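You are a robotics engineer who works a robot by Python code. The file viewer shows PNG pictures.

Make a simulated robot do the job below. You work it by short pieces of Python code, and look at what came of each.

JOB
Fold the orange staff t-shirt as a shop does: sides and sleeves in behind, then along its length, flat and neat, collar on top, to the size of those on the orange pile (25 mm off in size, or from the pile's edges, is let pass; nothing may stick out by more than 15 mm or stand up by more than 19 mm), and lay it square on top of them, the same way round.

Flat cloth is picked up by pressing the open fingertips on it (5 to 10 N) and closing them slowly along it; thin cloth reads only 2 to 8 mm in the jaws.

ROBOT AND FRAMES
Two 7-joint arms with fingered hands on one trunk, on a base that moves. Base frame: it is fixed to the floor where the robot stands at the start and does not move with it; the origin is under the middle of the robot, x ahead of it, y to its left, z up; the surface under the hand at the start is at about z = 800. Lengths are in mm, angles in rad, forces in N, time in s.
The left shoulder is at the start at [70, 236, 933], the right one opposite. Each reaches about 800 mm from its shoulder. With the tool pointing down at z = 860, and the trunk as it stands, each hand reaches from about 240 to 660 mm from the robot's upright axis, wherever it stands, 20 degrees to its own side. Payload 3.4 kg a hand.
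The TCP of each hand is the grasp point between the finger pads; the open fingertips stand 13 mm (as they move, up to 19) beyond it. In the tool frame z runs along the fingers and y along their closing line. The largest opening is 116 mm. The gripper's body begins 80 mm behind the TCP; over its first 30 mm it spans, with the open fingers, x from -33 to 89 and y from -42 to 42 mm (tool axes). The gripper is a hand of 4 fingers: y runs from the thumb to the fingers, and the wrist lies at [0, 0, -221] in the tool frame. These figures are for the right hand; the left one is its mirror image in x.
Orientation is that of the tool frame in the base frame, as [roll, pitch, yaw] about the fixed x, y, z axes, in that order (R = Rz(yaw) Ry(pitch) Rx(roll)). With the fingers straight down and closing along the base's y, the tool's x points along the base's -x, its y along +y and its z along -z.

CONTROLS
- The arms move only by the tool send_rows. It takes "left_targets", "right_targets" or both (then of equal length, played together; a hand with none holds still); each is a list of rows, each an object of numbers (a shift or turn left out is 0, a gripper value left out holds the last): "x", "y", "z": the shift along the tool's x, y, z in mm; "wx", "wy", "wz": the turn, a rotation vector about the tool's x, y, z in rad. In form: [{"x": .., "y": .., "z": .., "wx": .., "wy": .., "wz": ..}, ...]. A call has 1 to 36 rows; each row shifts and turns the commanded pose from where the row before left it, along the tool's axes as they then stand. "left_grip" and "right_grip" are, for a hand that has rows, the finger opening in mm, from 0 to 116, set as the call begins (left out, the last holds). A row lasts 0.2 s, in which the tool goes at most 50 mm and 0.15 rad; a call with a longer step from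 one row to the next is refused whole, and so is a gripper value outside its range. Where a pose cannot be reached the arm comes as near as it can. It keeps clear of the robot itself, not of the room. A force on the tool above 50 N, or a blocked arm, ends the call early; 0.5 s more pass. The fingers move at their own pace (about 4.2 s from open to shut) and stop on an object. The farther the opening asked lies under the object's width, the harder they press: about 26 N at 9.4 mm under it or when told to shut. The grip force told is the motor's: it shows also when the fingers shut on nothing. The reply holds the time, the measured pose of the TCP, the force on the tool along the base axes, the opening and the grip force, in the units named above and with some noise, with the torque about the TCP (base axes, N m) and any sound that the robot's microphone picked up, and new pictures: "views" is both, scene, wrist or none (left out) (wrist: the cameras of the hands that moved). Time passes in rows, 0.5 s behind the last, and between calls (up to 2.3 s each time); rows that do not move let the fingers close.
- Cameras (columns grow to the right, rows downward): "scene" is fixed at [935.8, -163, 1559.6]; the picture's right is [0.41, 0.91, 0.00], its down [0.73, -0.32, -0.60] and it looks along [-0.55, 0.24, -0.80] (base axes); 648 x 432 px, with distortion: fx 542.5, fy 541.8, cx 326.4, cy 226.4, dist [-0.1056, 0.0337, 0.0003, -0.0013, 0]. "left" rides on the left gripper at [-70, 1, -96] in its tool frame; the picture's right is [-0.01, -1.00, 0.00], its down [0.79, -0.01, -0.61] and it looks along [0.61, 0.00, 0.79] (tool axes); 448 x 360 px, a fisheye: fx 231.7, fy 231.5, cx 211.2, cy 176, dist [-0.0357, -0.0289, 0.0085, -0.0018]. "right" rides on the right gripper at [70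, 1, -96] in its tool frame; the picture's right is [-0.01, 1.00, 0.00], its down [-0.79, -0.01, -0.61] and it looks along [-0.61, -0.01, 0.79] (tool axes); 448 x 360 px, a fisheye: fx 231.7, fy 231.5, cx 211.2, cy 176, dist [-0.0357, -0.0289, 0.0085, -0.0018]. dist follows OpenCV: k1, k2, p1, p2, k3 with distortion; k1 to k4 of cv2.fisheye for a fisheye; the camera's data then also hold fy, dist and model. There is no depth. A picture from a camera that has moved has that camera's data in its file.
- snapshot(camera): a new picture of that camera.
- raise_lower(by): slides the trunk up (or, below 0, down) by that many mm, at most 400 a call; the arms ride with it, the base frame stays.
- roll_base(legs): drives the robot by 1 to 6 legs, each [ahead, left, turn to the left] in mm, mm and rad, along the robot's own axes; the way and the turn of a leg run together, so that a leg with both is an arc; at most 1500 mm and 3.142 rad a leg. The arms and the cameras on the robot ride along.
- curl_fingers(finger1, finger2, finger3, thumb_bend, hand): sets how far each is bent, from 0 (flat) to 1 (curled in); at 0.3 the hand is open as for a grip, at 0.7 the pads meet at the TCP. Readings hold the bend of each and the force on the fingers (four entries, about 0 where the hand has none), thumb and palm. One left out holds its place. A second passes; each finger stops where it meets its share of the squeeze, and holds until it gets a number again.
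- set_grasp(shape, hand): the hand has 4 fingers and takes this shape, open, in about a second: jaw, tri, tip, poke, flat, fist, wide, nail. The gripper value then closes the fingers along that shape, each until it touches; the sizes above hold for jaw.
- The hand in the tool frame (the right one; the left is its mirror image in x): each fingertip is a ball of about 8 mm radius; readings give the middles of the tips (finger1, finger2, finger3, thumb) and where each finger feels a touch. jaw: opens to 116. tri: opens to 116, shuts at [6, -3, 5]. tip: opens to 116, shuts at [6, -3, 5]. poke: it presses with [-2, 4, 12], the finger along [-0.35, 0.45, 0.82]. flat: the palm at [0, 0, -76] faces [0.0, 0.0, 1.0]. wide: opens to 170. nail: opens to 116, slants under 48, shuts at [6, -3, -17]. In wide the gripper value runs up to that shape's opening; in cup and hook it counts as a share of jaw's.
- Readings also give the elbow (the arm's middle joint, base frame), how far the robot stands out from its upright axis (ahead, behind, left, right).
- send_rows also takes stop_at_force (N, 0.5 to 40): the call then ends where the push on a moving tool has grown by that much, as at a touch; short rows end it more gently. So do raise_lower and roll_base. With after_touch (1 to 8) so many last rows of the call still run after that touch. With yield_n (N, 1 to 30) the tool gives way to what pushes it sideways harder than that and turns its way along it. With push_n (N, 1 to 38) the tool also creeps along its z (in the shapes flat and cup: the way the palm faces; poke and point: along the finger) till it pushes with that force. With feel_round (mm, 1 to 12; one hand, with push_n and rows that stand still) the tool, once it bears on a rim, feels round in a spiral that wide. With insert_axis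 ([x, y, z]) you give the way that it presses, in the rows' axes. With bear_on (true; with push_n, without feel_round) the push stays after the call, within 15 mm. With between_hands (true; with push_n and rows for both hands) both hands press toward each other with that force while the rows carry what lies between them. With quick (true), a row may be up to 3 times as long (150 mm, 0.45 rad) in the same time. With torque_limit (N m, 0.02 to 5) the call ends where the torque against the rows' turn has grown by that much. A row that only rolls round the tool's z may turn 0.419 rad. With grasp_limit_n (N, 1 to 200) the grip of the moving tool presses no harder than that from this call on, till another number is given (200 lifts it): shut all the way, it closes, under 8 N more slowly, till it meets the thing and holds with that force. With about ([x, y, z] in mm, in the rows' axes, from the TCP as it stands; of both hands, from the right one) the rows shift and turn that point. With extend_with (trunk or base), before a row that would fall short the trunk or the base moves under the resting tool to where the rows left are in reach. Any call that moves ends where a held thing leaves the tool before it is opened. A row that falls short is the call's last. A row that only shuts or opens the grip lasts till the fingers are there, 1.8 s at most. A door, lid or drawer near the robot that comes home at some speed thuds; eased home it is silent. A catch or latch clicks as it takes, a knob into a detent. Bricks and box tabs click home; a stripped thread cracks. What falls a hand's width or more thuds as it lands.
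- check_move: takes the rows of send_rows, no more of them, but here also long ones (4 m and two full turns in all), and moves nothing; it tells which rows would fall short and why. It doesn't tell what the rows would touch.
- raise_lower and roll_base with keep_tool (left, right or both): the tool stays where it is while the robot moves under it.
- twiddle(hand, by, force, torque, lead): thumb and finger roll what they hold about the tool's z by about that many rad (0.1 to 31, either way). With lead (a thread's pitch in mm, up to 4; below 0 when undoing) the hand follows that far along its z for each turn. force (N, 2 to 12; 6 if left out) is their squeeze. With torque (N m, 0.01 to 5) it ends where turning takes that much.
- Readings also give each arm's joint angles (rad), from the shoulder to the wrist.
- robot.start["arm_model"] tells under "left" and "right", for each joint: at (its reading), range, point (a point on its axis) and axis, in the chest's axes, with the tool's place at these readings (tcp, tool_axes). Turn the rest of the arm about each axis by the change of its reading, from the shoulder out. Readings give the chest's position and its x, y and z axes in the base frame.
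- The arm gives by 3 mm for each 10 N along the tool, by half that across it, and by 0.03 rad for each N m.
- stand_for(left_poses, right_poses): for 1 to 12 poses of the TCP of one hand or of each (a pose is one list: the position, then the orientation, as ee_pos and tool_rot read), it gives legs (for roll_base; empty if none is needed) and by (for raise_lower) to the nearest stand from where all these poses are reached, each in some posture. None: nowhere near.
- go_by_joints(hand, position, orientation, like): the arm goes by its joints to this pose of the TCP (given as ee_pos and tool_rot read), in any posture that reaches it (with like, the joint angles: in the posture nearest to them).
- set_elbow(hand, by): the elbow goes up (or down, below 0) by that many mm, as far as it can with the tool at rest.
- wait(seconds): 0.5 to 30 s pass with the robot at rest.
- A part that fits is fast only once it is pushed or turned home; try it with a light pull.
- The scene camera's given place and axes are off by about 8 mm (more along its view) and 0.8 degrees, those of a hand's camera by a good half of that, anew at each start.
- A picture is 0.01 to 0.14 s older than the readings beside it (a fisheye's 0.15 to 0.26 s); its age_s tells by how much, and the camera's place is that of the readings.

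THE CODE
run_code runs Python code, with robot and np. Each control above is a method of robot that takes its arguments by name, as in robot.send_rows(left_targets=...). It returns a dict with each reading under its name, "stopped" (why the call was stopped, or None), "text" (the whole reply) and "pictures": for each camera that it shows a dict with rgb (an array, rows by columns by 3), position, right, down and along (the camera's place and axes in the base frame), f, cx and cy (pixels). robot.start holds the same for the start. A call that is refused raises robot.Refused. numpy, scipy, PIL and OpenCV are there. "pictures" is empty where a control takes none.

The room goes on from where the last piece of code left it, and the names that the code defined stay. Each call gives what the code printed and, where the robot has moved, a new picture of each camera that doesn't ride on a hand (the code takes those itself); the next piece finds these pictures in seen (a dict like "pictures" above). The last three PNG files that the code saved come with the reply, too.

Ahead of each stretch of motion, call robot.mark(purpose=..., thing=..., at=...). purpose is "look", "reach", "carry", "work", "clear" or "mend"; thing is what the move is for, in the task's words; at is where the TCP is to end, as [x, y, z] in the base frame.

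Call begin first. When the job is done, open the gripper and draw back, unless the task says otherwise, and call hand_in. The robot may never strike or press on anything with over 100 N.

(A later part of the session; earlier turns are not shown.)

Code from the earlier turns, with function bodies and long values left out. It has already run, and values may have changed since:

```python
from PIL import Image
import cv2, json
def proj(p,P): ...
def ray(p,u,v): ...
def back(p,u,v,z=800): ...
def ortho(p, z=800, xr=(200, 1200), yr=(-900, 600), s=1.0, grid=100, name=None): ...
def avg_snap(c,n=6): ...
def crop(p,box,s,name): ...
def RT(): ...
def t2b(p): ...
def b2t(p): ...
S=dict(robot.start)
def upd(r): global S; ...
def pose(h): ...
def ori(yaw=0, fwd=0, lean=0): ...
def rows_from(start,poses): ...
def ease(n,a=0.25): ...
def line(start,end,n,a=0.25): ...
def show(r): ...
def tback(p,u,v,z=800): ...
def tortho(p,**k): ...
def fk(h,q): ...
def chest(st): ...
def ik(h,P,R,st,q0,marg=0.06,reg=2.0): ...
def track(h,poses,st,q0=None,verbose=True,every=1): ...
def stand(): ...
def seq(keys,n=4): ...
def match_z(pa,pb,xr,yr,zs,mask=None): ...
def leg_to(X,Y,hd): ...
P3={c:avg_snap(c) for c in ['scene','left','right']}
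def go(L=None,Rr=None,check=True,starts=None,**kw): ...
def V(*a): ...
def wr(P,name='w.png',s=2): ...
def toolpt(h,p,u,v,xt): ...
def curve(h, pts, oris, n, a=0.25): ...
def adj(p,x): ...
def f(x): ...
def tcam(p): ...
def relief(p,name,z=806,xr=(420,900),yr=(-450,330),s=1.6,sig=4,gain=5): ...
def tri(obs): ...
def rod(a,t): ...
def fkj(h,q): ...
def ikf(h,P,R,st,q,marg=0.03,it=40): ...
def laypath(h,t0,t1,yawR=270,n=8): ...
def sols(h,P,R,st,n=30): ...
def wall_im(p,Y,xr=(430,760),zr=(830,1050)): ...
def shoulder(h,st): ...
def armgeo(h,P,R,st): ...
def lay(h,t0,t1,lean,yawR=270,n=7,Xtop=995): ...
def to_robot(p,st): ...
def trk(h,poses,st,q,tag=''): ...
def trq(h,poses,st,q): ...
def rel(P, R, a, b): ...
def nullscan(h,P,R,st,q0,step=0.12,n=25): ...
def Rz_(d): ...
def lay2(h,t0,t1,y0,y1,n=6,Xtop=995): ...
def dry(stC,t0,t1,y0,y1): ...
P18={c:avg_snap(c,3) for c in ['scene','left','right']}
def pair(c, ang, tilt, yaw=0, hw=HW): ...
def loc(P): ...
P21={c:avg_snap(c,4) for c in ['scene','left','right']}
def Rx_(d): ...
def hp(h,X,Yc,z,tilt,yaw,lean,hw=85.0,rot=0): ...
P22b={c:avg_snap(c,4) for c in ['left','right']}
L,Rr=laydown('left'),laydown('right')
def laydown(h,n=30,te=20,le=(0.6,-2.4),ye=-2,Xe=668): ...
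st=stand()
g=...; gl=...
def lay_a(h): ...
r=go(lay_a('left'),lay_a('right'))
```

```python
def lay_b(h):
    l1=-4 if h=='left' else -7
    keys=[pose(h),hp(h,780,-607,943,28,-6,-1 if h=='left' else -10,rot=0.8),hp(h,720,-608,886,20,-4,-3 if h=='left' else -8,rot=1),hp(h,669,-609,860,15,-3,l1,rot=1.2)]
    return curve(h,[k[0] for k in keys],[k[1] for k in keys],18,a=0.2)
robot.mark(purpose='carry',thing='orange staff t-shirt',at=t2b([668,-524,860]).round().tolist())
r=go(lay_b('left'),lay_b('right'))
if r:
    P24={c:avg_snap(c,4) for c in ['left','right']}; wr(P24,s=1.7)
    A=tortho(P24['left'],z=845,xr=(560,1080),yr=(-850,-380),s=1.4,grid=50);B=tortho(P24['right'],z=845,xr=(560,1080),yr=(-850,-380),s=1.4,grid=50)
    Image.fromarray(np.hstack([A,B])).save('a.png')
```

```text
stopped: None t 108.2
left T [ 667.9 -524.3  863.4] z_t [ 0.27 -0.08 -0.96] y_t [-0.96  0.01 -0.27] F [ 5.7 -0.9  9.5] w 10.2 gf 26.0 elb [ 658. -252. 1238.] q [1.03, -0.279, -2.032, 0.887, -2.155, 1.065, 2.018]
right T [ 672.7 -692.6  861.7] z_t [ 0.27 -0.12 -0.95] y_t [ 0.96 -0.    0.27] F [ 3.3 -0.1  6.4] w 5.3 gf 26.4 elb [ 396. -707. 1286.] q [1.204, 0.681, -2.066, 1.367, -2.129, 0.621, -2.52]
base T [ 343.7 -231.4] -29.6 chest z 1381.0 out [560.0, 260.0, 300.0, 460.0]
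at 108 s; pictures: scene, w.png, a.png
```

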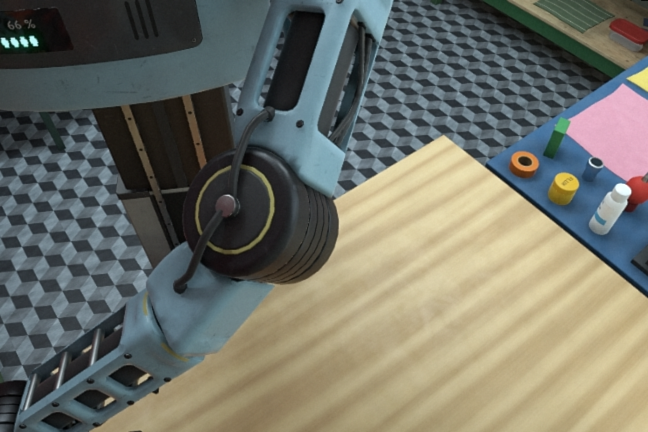

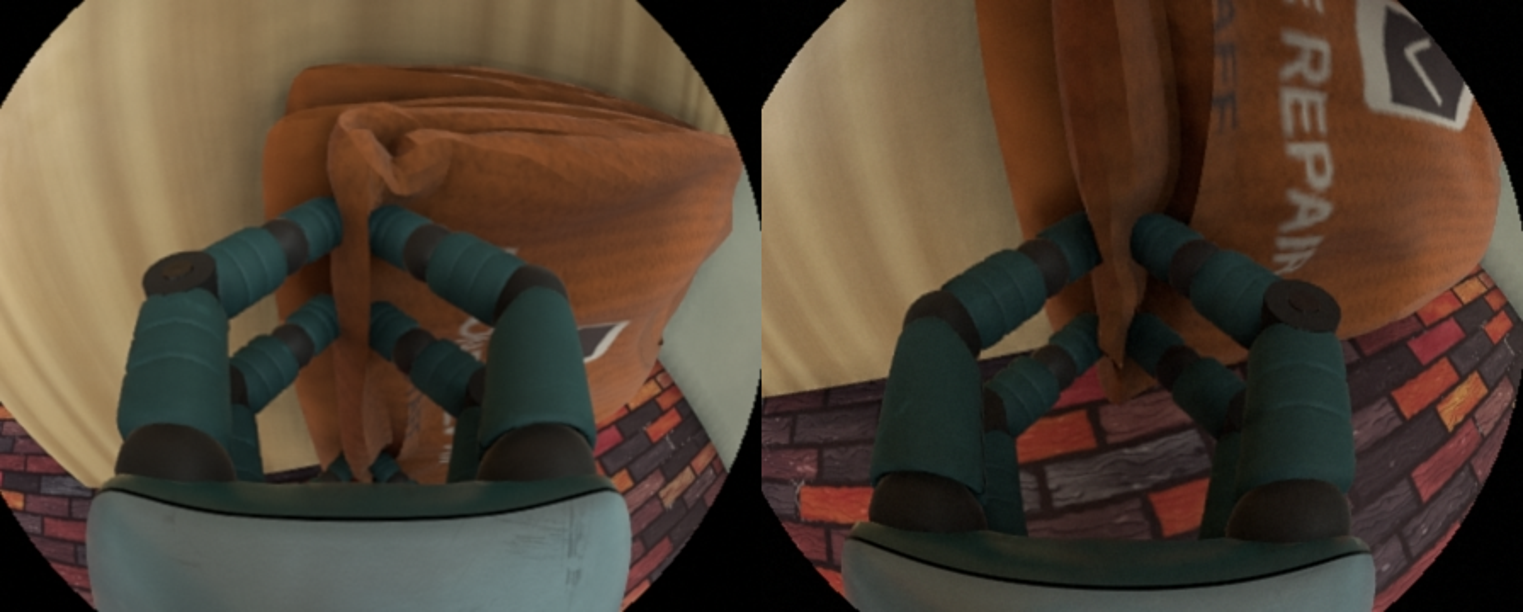

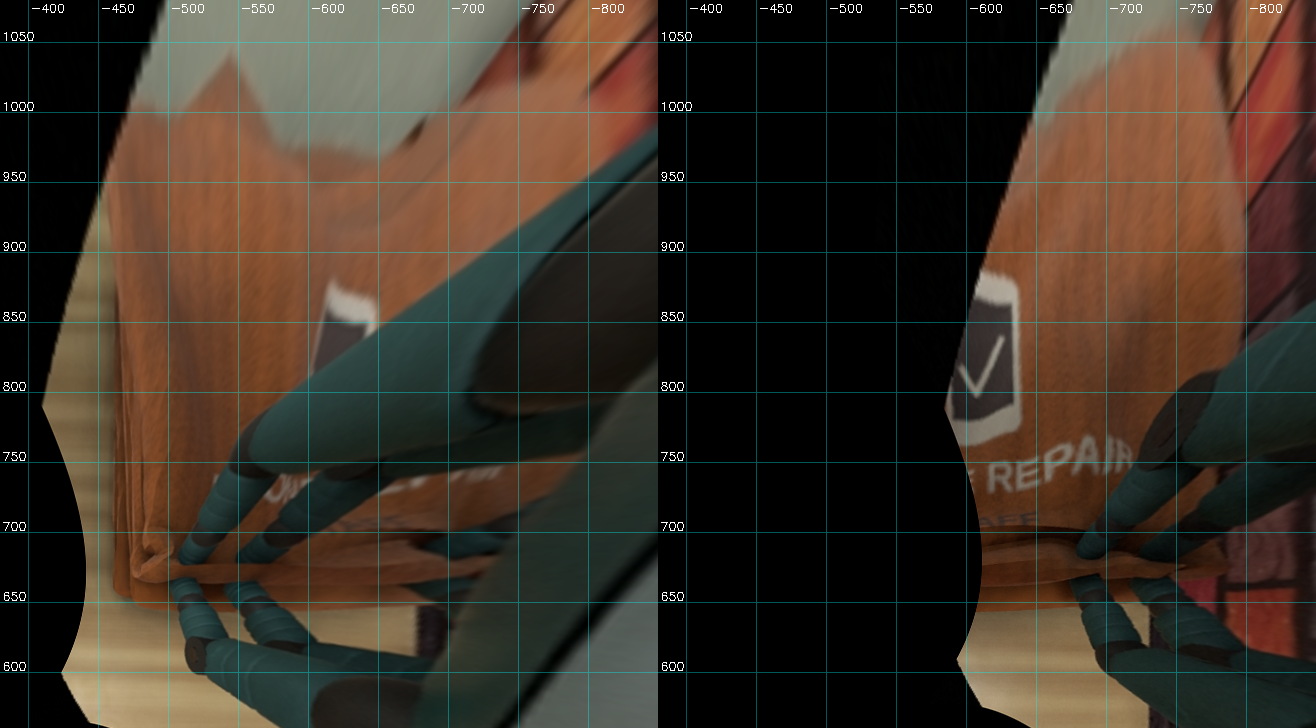

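```python
def rel_path(h):
    l1=-4 if h=='left' else -7
    p,R=pose(h); e=hp(h,640,-609,869,9,-3,l1,rot=1.2)
    m=(p+(e[0]-p)*0.2+V(0,0,3),R)
    return curve(h,[p,m[0],e[0]],[R,R,e[1]],10,a=0.15)
robot.mark(purpose='clear',thing='orange staff t-shirt',at=t2b([640,-524,869]).round().tolist())
r=go(rel_path('left'),rel_path('right'),left_grip=46,right_grip=46)
if r:
    P25={c:avg_snap(c,4) for c in ['left','right']}; wr(P25,s=1.7)
    A=tortho(P25['left'],z=860,xr=(560,1080),yr=(-850,-380),s=1.4,grid=50);B=tortho(P25['right'],z=860,xr=(560,1080),yr=(-850,-380),s=1.4,grid=50)
    Image.fromarray(np.hstack([A,B])).save('a.png')
```

```text
stopped: None t 110.6
left T [ 636.5 -524.4  866.8] z_t [ 0.15 -0.07 -0.99] y_t [-0.99  0.02 -0.15] F [ 0.5 -0.3  0.8] w 24.8 gf 0.9 elb [ 663. -249. 1238.] q [1.026, -0.257, -1.979, 0.942, -2.08, 1.07, 1.97]
right T [ 640.  -694.4  867.3] z_t [ 0.15 -0.13 -0.98] y_t [ 0.99 -0.01  0.15] F [-0.4 -0.6 -0.1] w 47.7 gf 0.1 elb [ 390. -713. 1296.] q [1.246, 0.716, -2.091, 1.435, -2.037, 0.742, -2.583]
base T [ 343.7 -231.4] -29.6 chest z 1380.8 out [550.0, 260.0, 300.0, 470.0]
at 111 s; pictures: scene, w.png, a.png
```

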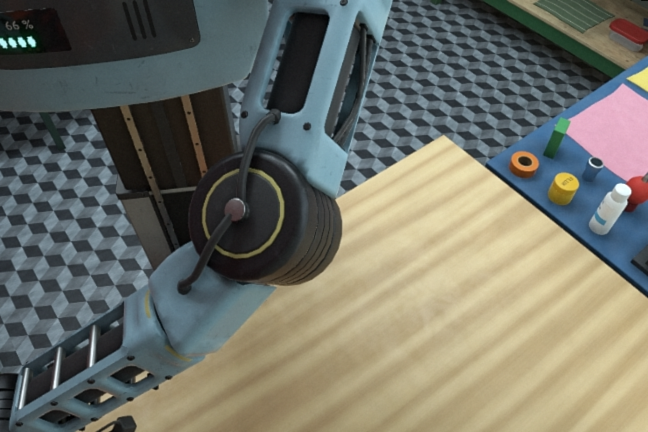

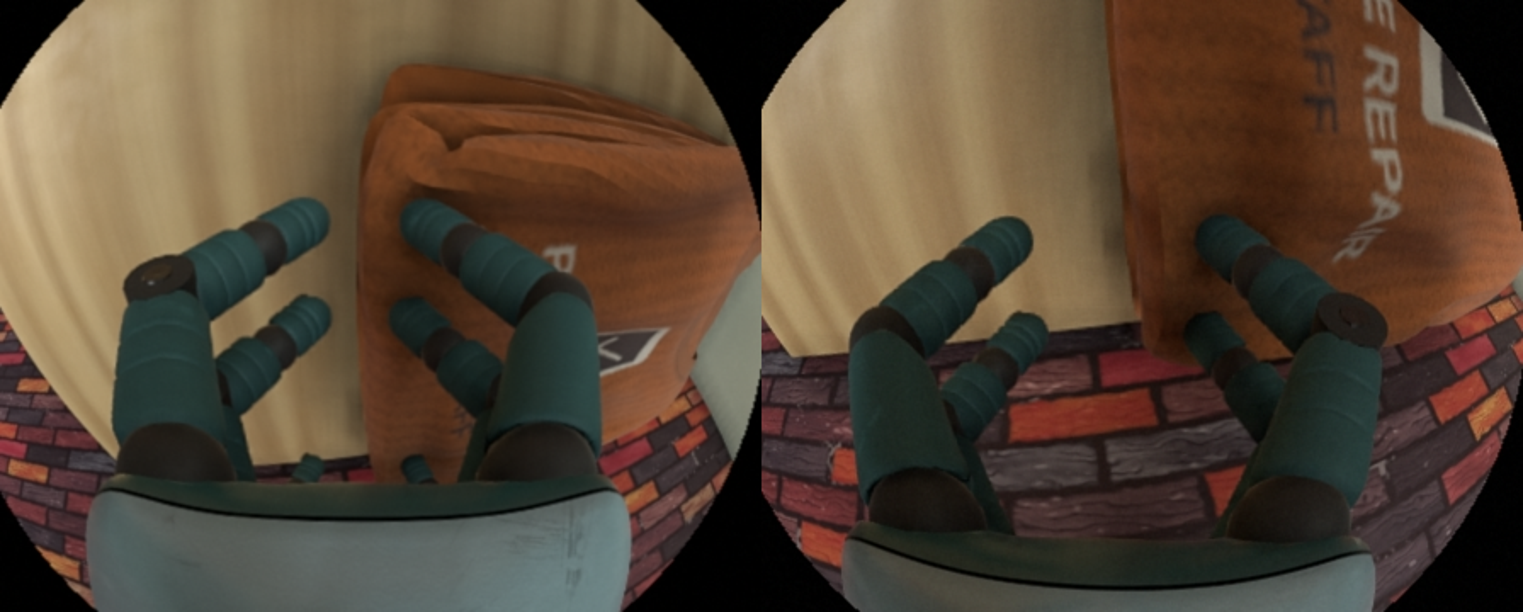

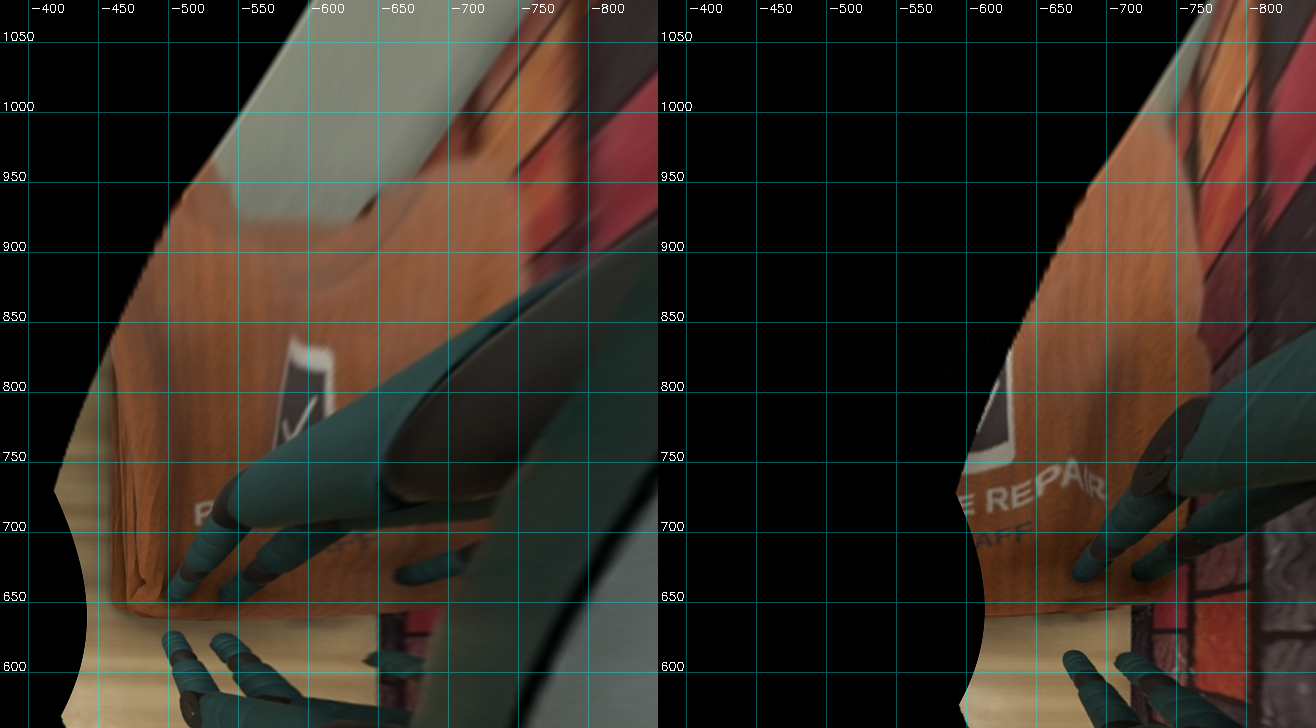

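```python
pl,Rl=pose('left'); pr,Rr0=pose('right')
L=curve('left',[pl,pl+V(0,3,28),(705,-450,985),(810,-350,1085)],[Rl,Rl,ori(90,4,-2),ori(90,0)],13)
Rr=curve('right',[pr,pr+V(2,8,28),(695,-615,970),(745,-535,1075)],[Rr0,Rr0,ori(268,4,-5),ori(270,0)],13)
print([round(armgeo('right',P,R,stand())[1]) for P,R in Rr])
robot.mark(purpose='clear',thing='orange staff t-shirt',at=t2b([810,-350,1085]).round().tolist())
r=go(L,Rr,left_grip=116,right_grip=116) if min(armgeo('right',P,R,stand())[1] for P,R in Rr)>-719 else None
if r:
    P26={c:avg_snap(c,8) for c in ['left','right']}; wr(P26,s=1.7)
    A=tortho(P26['left'],z=858,xr=(580,1060),yr=(-830,-400),s=1.6,grid=50);B=tortho(P26['right'],z=858,xr=(580,1060),yr=(-830,-400),s=1.6,grid=50)
    Image.fromarray(np.hstack([A,B])).save('a.png')
```

```text
[-716, -720, -723, -721, -716, -709, -703, -697, -691, -684, -678, -674, -673]
at 111 s; pictures: none, as the robot has not moved
```

```python
L=curve('left',[pl,pl+V(0,6,28),(705,-445,985),(810,-350,1085)],[Rl,ori(88,5,-5),ori(90,2,-3),ori(90,0)],13)
Rr=curve('right',[pr,pr+V(3,12,28),(700,-610,970),(745,-535,1075)],[Rr0,ori(268,3,-9),ori(269,0,-5),ori(270,0)],13)
g=[round(armgeo('right',P,R,stand())[1]) for P,R in Rr]; print(g)
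robot.mark(purpose='clear',thing='orange staff t-shirt',at=t2b([810,-350,1085]).round().tolist())
r=go(L,Rr,left_grip=116,right_grip=116) if min(g)>-718 else None
if r:
    P26={c:avg_snap(c,8) for c in ['left','right']}; wr(P26,s=1.7)
    A=tortho(P26['left'],z=858,xr=(580,1060),yr=(-830,-400),s=1.6,grid=50);B=tortho(P26['right'],z=858,xr=(580,1060),yr=(-830,-400),s=1.6,grid=50)
    Image.fromarray(np.hstack([A,B])).save('a.png')
```

```text
[-715, -714, -714, -712, -706, -699, -693, -689, -685, -680, -676, -674, -673]
stopped: None t 114.8
left T [ 810.5 -348.9 1083.5] z_t [-0.01 -0.   -1.  ] y_t [-1.   -0.    0.01] F [ 0.2 -0.  -0.2] w 115.9 gf 0.1 elb [ 795.  -46. 1359.] q [1.489, 0.668, -1.7, 1.766, -1.669, 1.403, 1.628]
right T [ 745.6 -534.4 1074.3] z_t [-0.01 -0.   -1.  ] y_t [ 1.    0.   -0.01] F [-0.1 -0.8 -0.3] w 115.0 gf 0.2 elb [ 481. -669. 1373.] q [1.566, 0.387, -1.822, 1.48, -1.553, 1.321, -2.567]
base T [ 343.6 -231.4] -29.6 chest z 1381.2 out [580.0, 260.0, 450.0, 380.0]
at 115 s; pictures: scene, w.png, a.png
```

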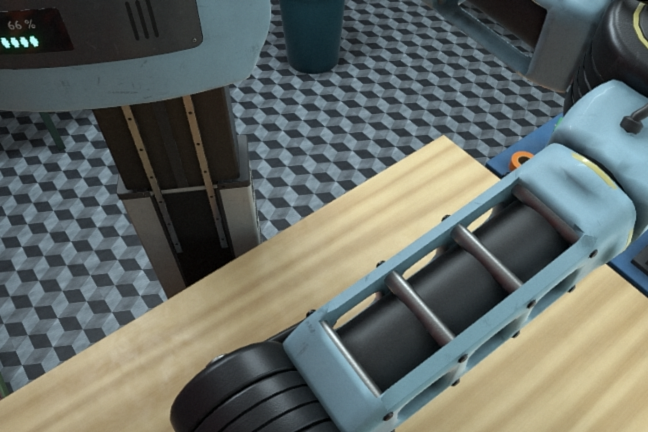

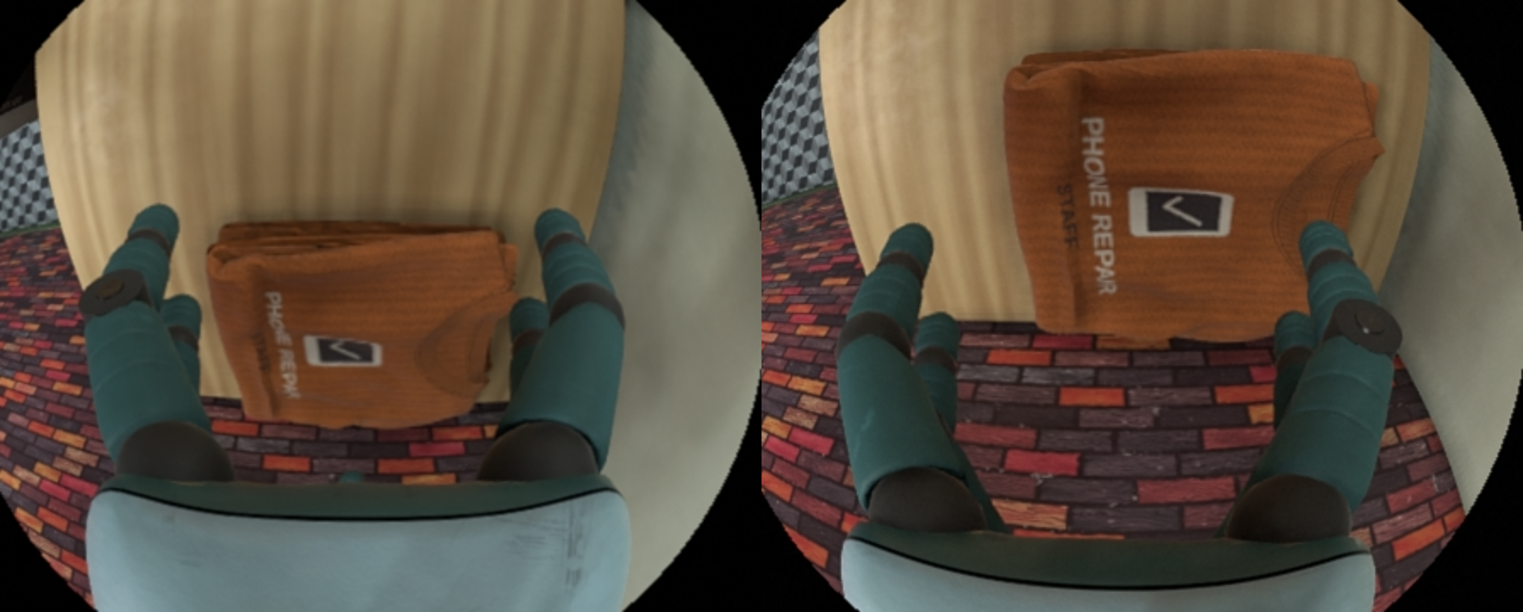

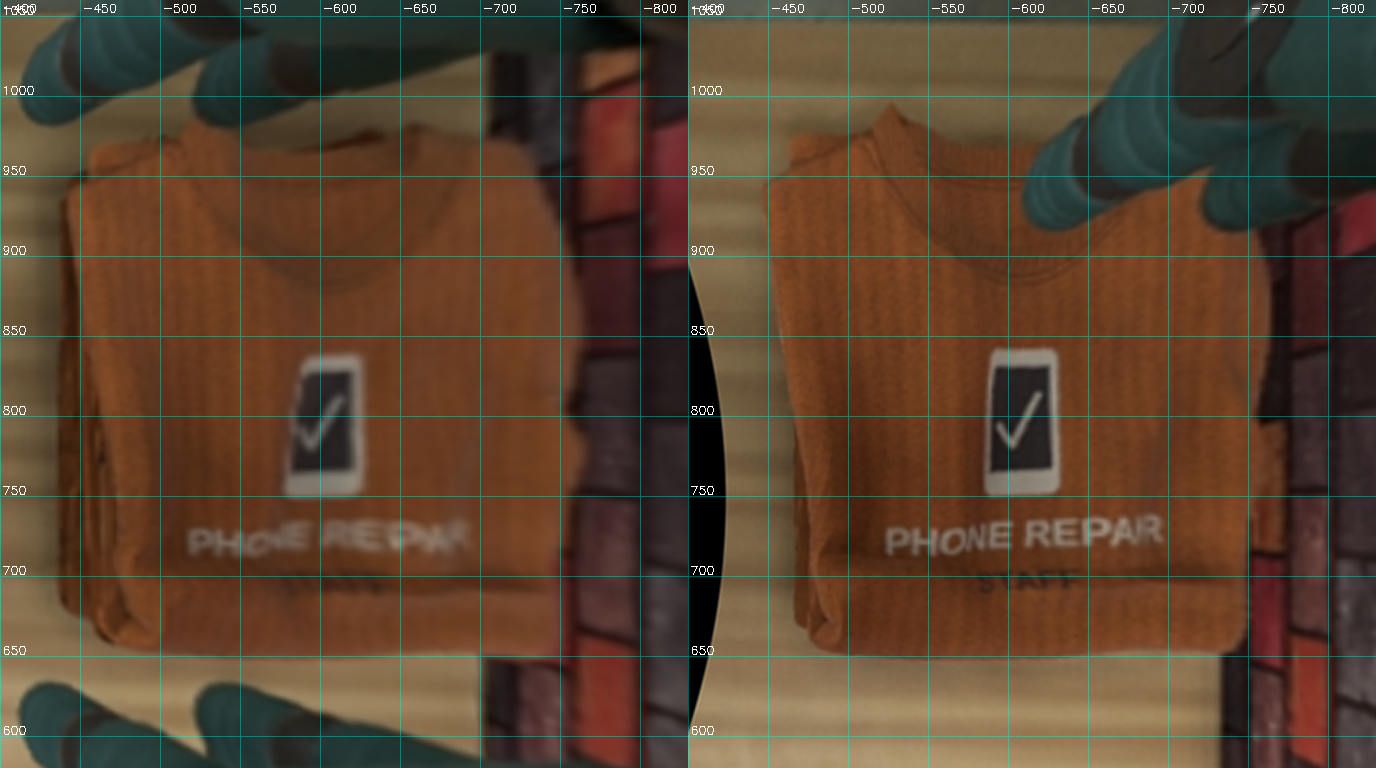

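```python
P26={c:avg_snap(c,24) for c in ['left','right']}
def bright(im,g=0.75,k=1.35): return np.clip(255*(np.clip(im*k,0,255)/255.)**g,0,255).astype(np.uint8)
a=bright(P26['right']['rgb'][15:220,125:385].astype(float)); b=bright(P26['left']['rgb'][115:265,105:325].astype(float))
Image.fromarray(a).resize((a.shape[1]*5,a.shape[0]*5),Image.BICUBIC).save('a.png')
Image.fromarray(b).resize((b.shape[1]*6,b.shape[0]*6),Image.BICUBIC).save('b.png')
def sweep(pa,pb,zs,xr=(620,1010),yr=(-800,-420),win=9,off=(0,0)):
    sc=[]
    for z in zs:
        A=tortho(pa,z=z,xr=xr,yr=yr,s=1,grid=0).astype(np.float32).sum(2); B=tortho(pb,z=z,xr=(xr[0]+off[0],xr[1]+off[0]),yr=(yr[0]+off[1],yr[1]+off[1]),s=1,grid=0).astype(np.float32).sum(2)
        A=cv2.GaussianBlur(A,(0,0),1.0)-cv2.GaussianBlur(A,(0,0),8); B=cv2.GaussianBlur(B,(0,0),1.6)-cv2.GaussianBlur(B,(0,0),8)
        G=lambda x:cv2.GaussianBlur(x,(0,0),win)
        sc.append(G(A*B)/np.sqrt(G(A*A)*G(B*B)+1e-3))
    sc=np.array(sc); return np.array(zs)[sc.argmax(0)],sc.max(0)
Zm,Cm=sweep(P26['left'],P26['right'],list(range(825,900,1)),off=(3,0))
print('     ',' '.join(f'{y:5d}' for y in range(-460,-780,-20)))
for x in range(980,640,-20): print(x,'  ',' '.join((f'{Zm[1010-x,-420-y]:5d}' if Cm[1010-x,-420-y]>0.55 else '    .') for y in range(-460,-780,-20)))
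```

```text
-460  -480  -500  -520  -540  -560  -580  -600  -620  -640  -660  -680  -700  -720  -740  -760
980        .     .   855     .     .   885   873   858   841   869     .     .     .     .     .     .
960        .   859   855   851     .     .     .     .     .   872     .     .     .     .     .     .
940        .   856   853   852   851   845   862   843     .     .     .     .     .     .     .   887
920        .   857   853   852   853   850   842   843     .     .     .   865   862     .     .     .
900        .     .   852   852   856   858   856   837     .     .   861   860   861     .     .   850
880        .     .   851   850   825   861   861   859   858   857   881   859   859   862   857   851
860      849     .   851   850   825   862   861   859   856   851     .   856   855   860   858   856
840        .   862   852   850   851   861   859   859   854   850   849     .   854   858   856   854
820      856   861   853   849   850   858   855   856   849   849   850   853   853   854   855   854
800      856   860   868   849   849   825   850   847   846   848   849   855     .   855   857   855
780        .   854   865   849   849   825   846   845   845   847   848     .     .   855   861     .
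760        .   855   865     .   848     .   845   846   847   848   849   858     .   855   858     .
740        .   856   862   848   848   851   846   845   846   847   858   858   853   853   860     .
720        .   856   857   848   848   850   848   842   842   849   859   859   853   852   860     .
700        .   857   861   848   848   849   847   842   844   855   860   865   869   862   898     .
680        .   861   867   865   863   860   856   851   853   856   867   863   860   862   864     .
660        .     .     .   848   841   837   836   849   848   848   850   850   844   834   870     .
at 115 s; pictures: a.png, b.png
```

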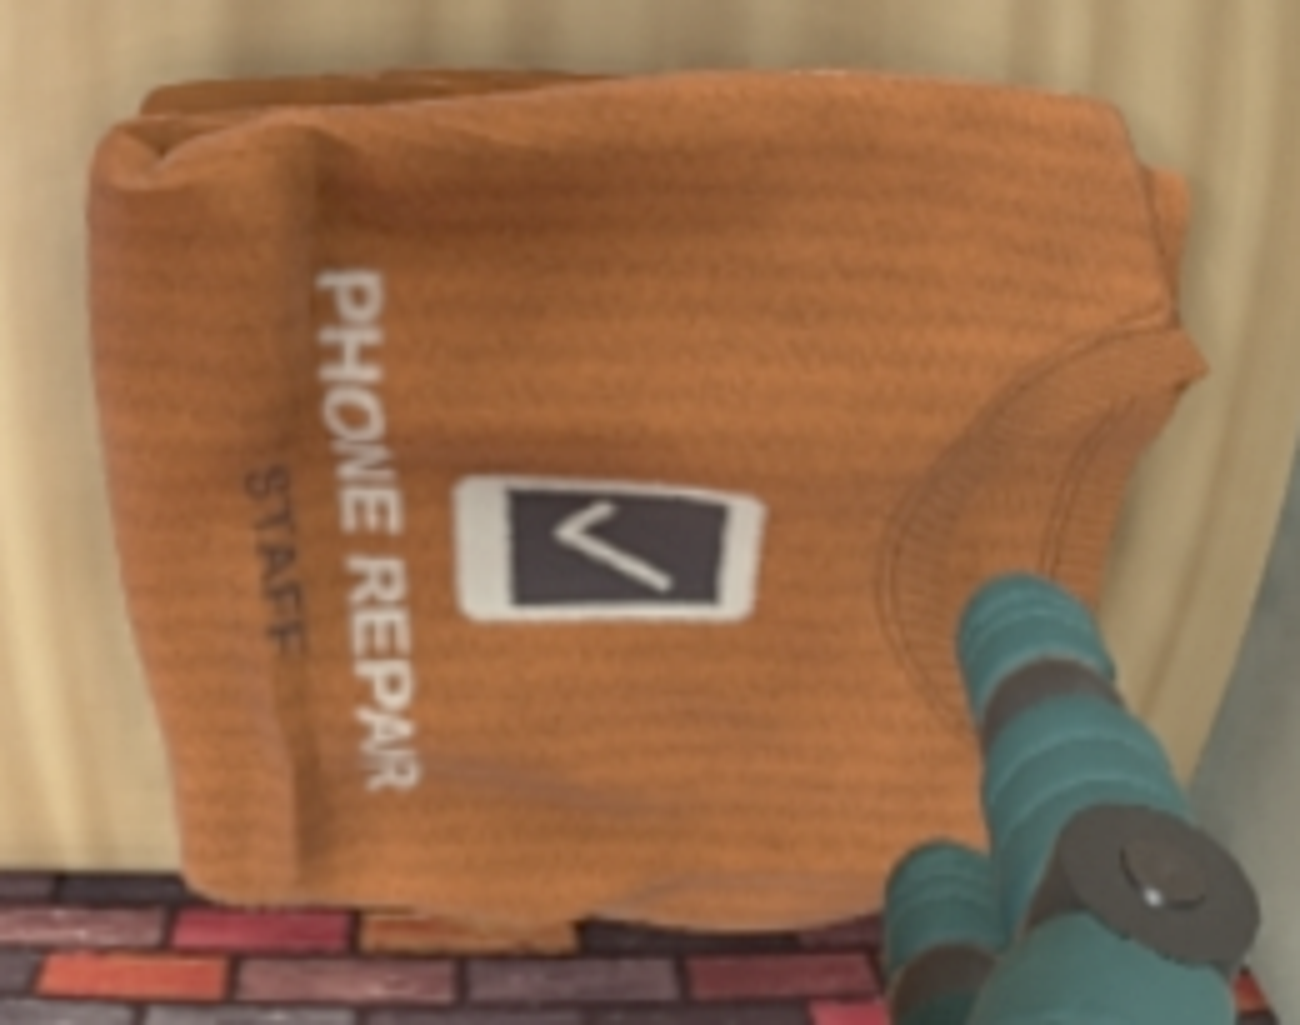

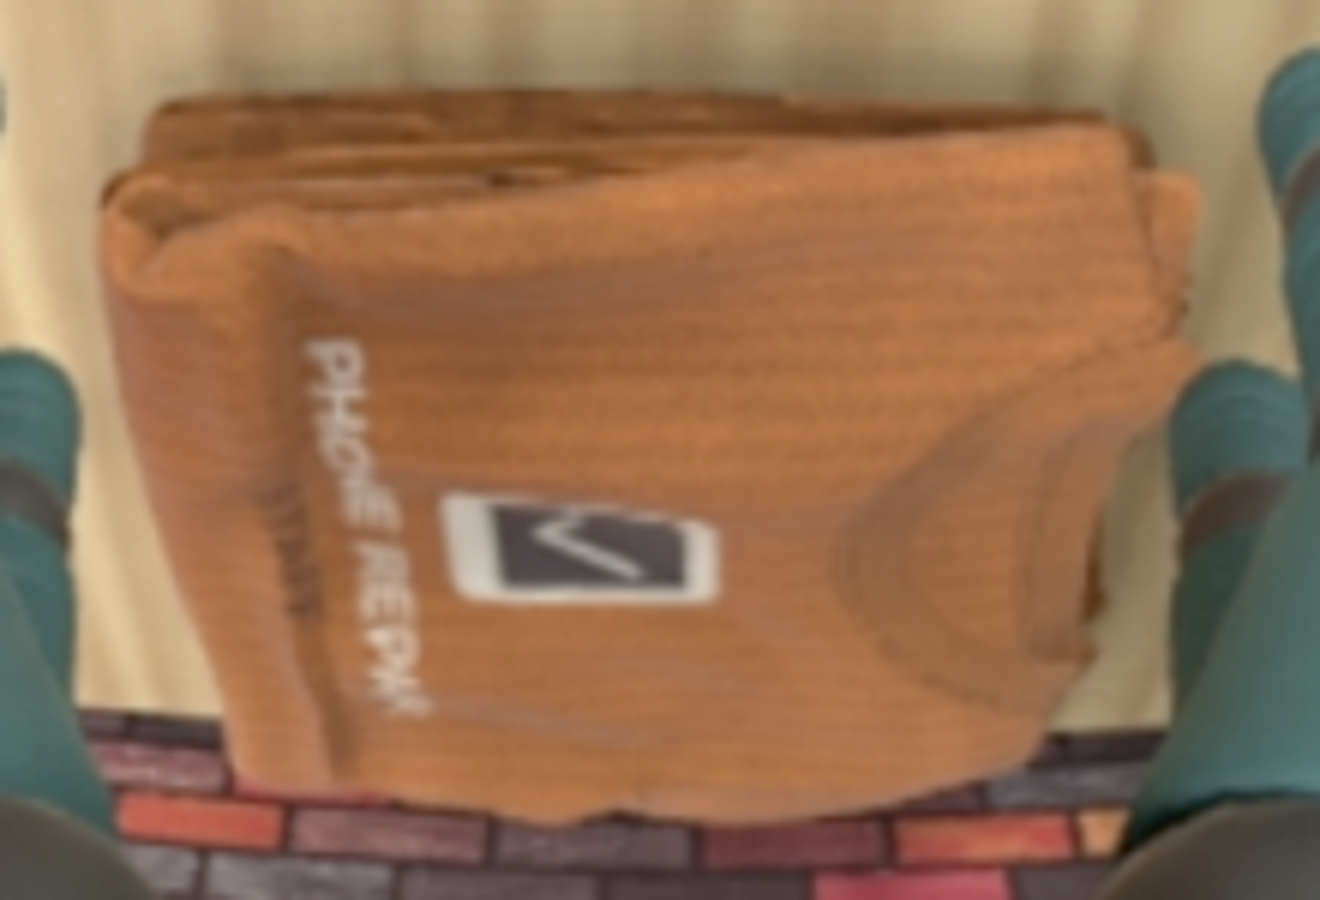

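```python
import shutil,os,importlib.util
print([ (c,shutil.which(c)) for c in ['gcc','cc','g++','clang','tcc']], importlib.util.find_spec('numba'), os.cpu_count())
a=tback(P18['scene'],100+472/3,60+715/3,810); b=tback(P18['scene'],100+760/3,60+1100/3,810); print('mid-lift shoulders',a.round(),b.round(),np.linalg.norm(a-b))
for z in (848,856,864):
    print(z,'R cam',[tback(P26['right'],125+u/5,15+v/5,z)[:2].round().tolist() for u,v in [(1112,100),(830,70),(600,80),(300,112),(100,140),(190,890),(350,905),(600,915),(760,932),(880,912),(1208,370),(1186,175)]])
    print(z,'L cam',[tback(P26['left'],105+u/6,115+v/6,z)[:2].round().tolist() for u,v in [(1118,125),(235,770),(650,818),(760,822),(900,806),(1030,758),(1092,655),(1198,178)]])
im=tortho(P26['right'],z=853,xr=(600,1030),yr=(-810,-410),s=2.3,grid=0); im=bright(im.astype(float))
pts=np.array([[648,-478],[973,-465],[973,-736],[650,-747]]); px=np.c_[(-410-pts[:,1])*2.3,(1030-pts[:,0])*2.3].astype(np.int32)
cv2.polylines(im,[px],True,(0,255,255),1); Image.fromarray(im).save('a.png')
```

```text
[('gcc', None), ('cc', None), ('g++', None), ('clang', None), ('tcc', None)] None 2
mid-lift shoulders [ 489. -195.  810.] [ 737. -202.  810.] 248.00581533018234
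848 R cam [[950.0, -445.0], [854.0, -458.0], [790.0, -469.0], [710.0, -478.0], [654.0, -481.0], [652.0, -752.0], [712.0, -759.0], [807.0, -765.0], [873.0, -775.0], [923.0, -766.0], [1004.0, -529.0], [982.0, -463.0]]
848 L cam [[945.0, -447.0], [644.0, -753.0], [820.0, -776.0], [867.0, -779.0], [927.0, -769.0], [978.0, -738.0], [988.0, -672.0], [974.0, -463.0]]
856 R cam [[945.0, -446.0], [852.0, -458.0], [789.0, -469.0], [711.0, -478.0], [656.0, -481.0], [654.0, -745.0], [713.0, -752.0], [806.0, -757.0], [870.0, -768.0], [919.0, -759.0], [998.0, -527.0], [976.0, -463.0]]
856 L cam [[942.0, -443.0], [648.0, -741.0], [820.0, -764.0], [866.0, -767.0], [924.0, -758.0], [973.0, -726.0], [984.0, -662.0], [970.0, -458.0]]
864 R cam [[940.0, -446.0], [849.0, -458.0], [788.0, -468.0], [712.0, -478.0], [658.0, -480.0], [656.0, -738.0], [714.0, -744.0], [804.0, -750.0], [867.0, -760.0], [914.0, -751.0], [991.0, -526.0], [970.0, -463.0]]
864 L cam [[939.0, -439.0], [652.0, -730.0], [820.0, -752.0], [864.0, -755.0], [921.0, -746.0], [969.0, -715.0], [979.0, -653.0], [966.0, -454.0]]
at 115 s; pictures: a.png
```

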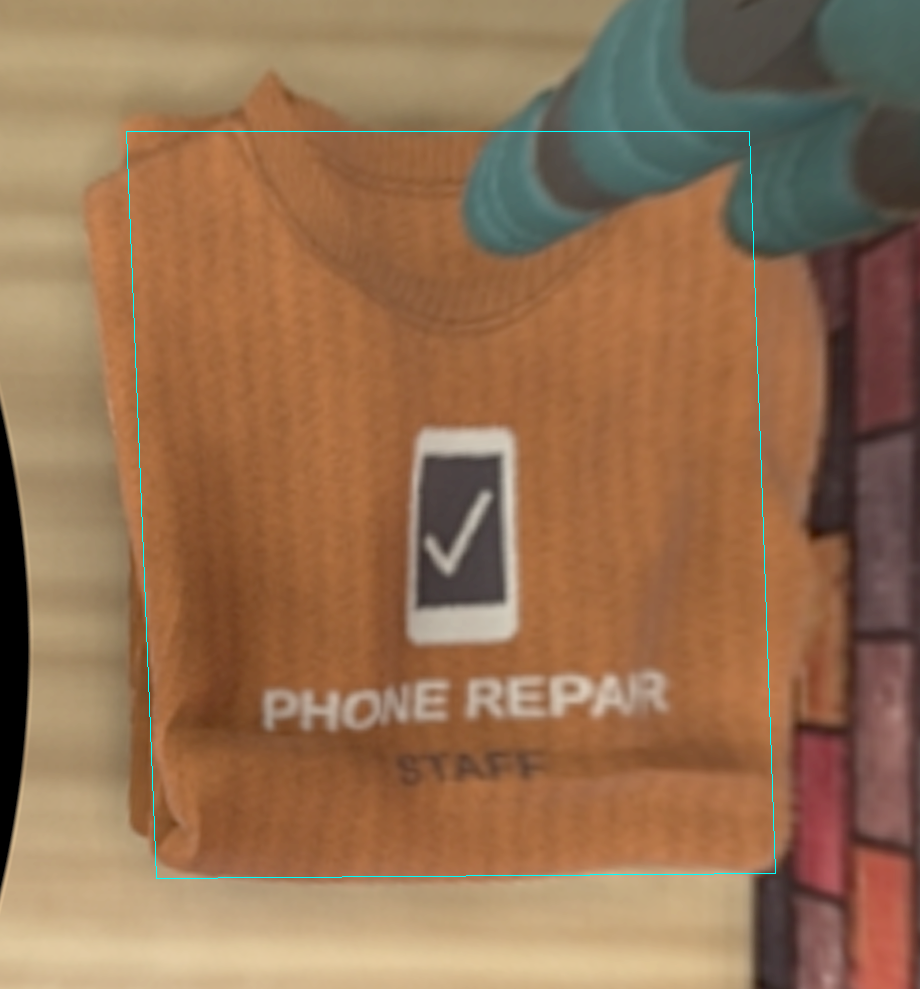

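```python
pr,Rr0=pose('right')
Rr=line((pr,Rr0),(V(865,-715,975),Rz_(-5)@ori(270,26)),9)
g=[round(armgeo('right',P,R,stand())[1]) for P,R in Rr]; print(g)
robot.mark(purpose='look',thing='orange staff t-shirt',at=t2b([865,-715,975]).round().tolist())
r=go(None,Rr,right_grip=116) if min(g)>-718 else None
if r:
    P27=avg_snap('right',20)
    Image.fromarray(bright(P27['rgb'].astype(float))).resize((1344,1080),Image.BICUBIC).save('b.png')
    im=tortho(P27,z=853,xr=(620,1030),yr=(-830,-560),s=2.6,grid=50); Image.fromarray(bright(im.astype(float))).save('a.png')
```

```text
[-672, -675, -677, -677, -674, -668, -655, -640, -632]
NOT SENT: right hand would fall short: row 7, 8, 9 (row 7: joint 7 at its end (1 is at the shoulder); short by 5.0 mm and 0.0 rad; another posture of the arm reaches the last pose; with extend_with the robot looks for a place from which the rows are in reach)
right fingertips at the last pose, as now bent (base frame): [[1063.0, -472.0, 1000.0], [1068.0, -510.0, 1000.0], [951.0, -526.0, 943.0], [946.0, -489.0, 942.0]]
at 115 s; pictures: scene
```

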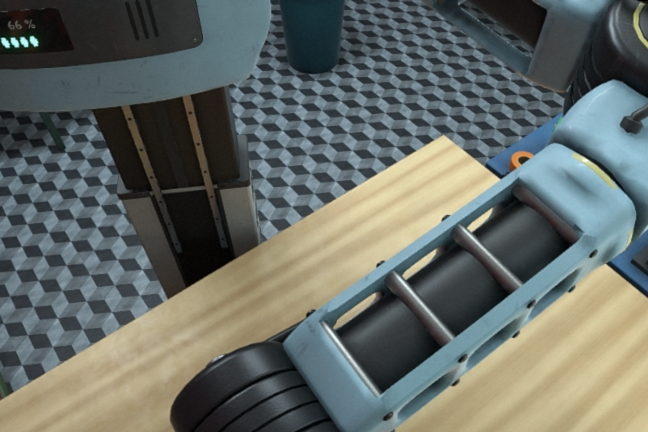

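```python
Rr=line((pr,Rr0),(V(872,-712,975),Rz_(-14)@ori(270,30)),9)
g=[round(armgeo('right',P,R,stand())[1]) for P,R in Rr]; print(g)
r=go(None,Rr,right_grip=116) if min(g)>-718 else None
if r:
    P27=avg_snap('right',20); print(tcam(P27)['position'])
    Image.fromarray(bright(P27['rgb'].astype(float))).resize((1344,1080),Image.BICUBIC).save('b.png')
    im=tortho(P27,z=853,xr=(620,1030),yr=(-830,-560),s=2.6,grid=50); Image.fromarray(bright(im.astype(float))).save('a.png')
```

```text
[-672, -675, -677, -678, -675, -669, -658, -646, -641]
stopped: None t 117.6
left T [ 810.4 -349.2 1083.5] z_t [-0.01 -0.   -1.  ] y_t [-1.   -0.    0.01] F [ 0.2  0.3 -0.2] w 115.9 gf 0.1 elb [ 795.  -46. 1359.] q [1.489, 0.668, -1.7, 1.768, -1.669, 1.403, 1.628]
right T [ 871.3 -713.3  975.4] z_t [ 0.49 -0.12 -0.86] y_t [ 0.84 -0.21  0.5 ] F [-1.1 -0.7 -0.2] w 115.0 gf 0.0 elb [ 484. -644. 1292.] q [1.257, 0.302, -1.775, 0.747, -1.738, 0.635, -2.82]
base T [ 343.6 -231.4] -29.6 chest z 1381.2 out [770.0, 260.0, 450.0, 360.0]
[ 842.04827237 -634.54790757 1058.2       ]
at 118 s; pictures: scene, b.png, a.png
```

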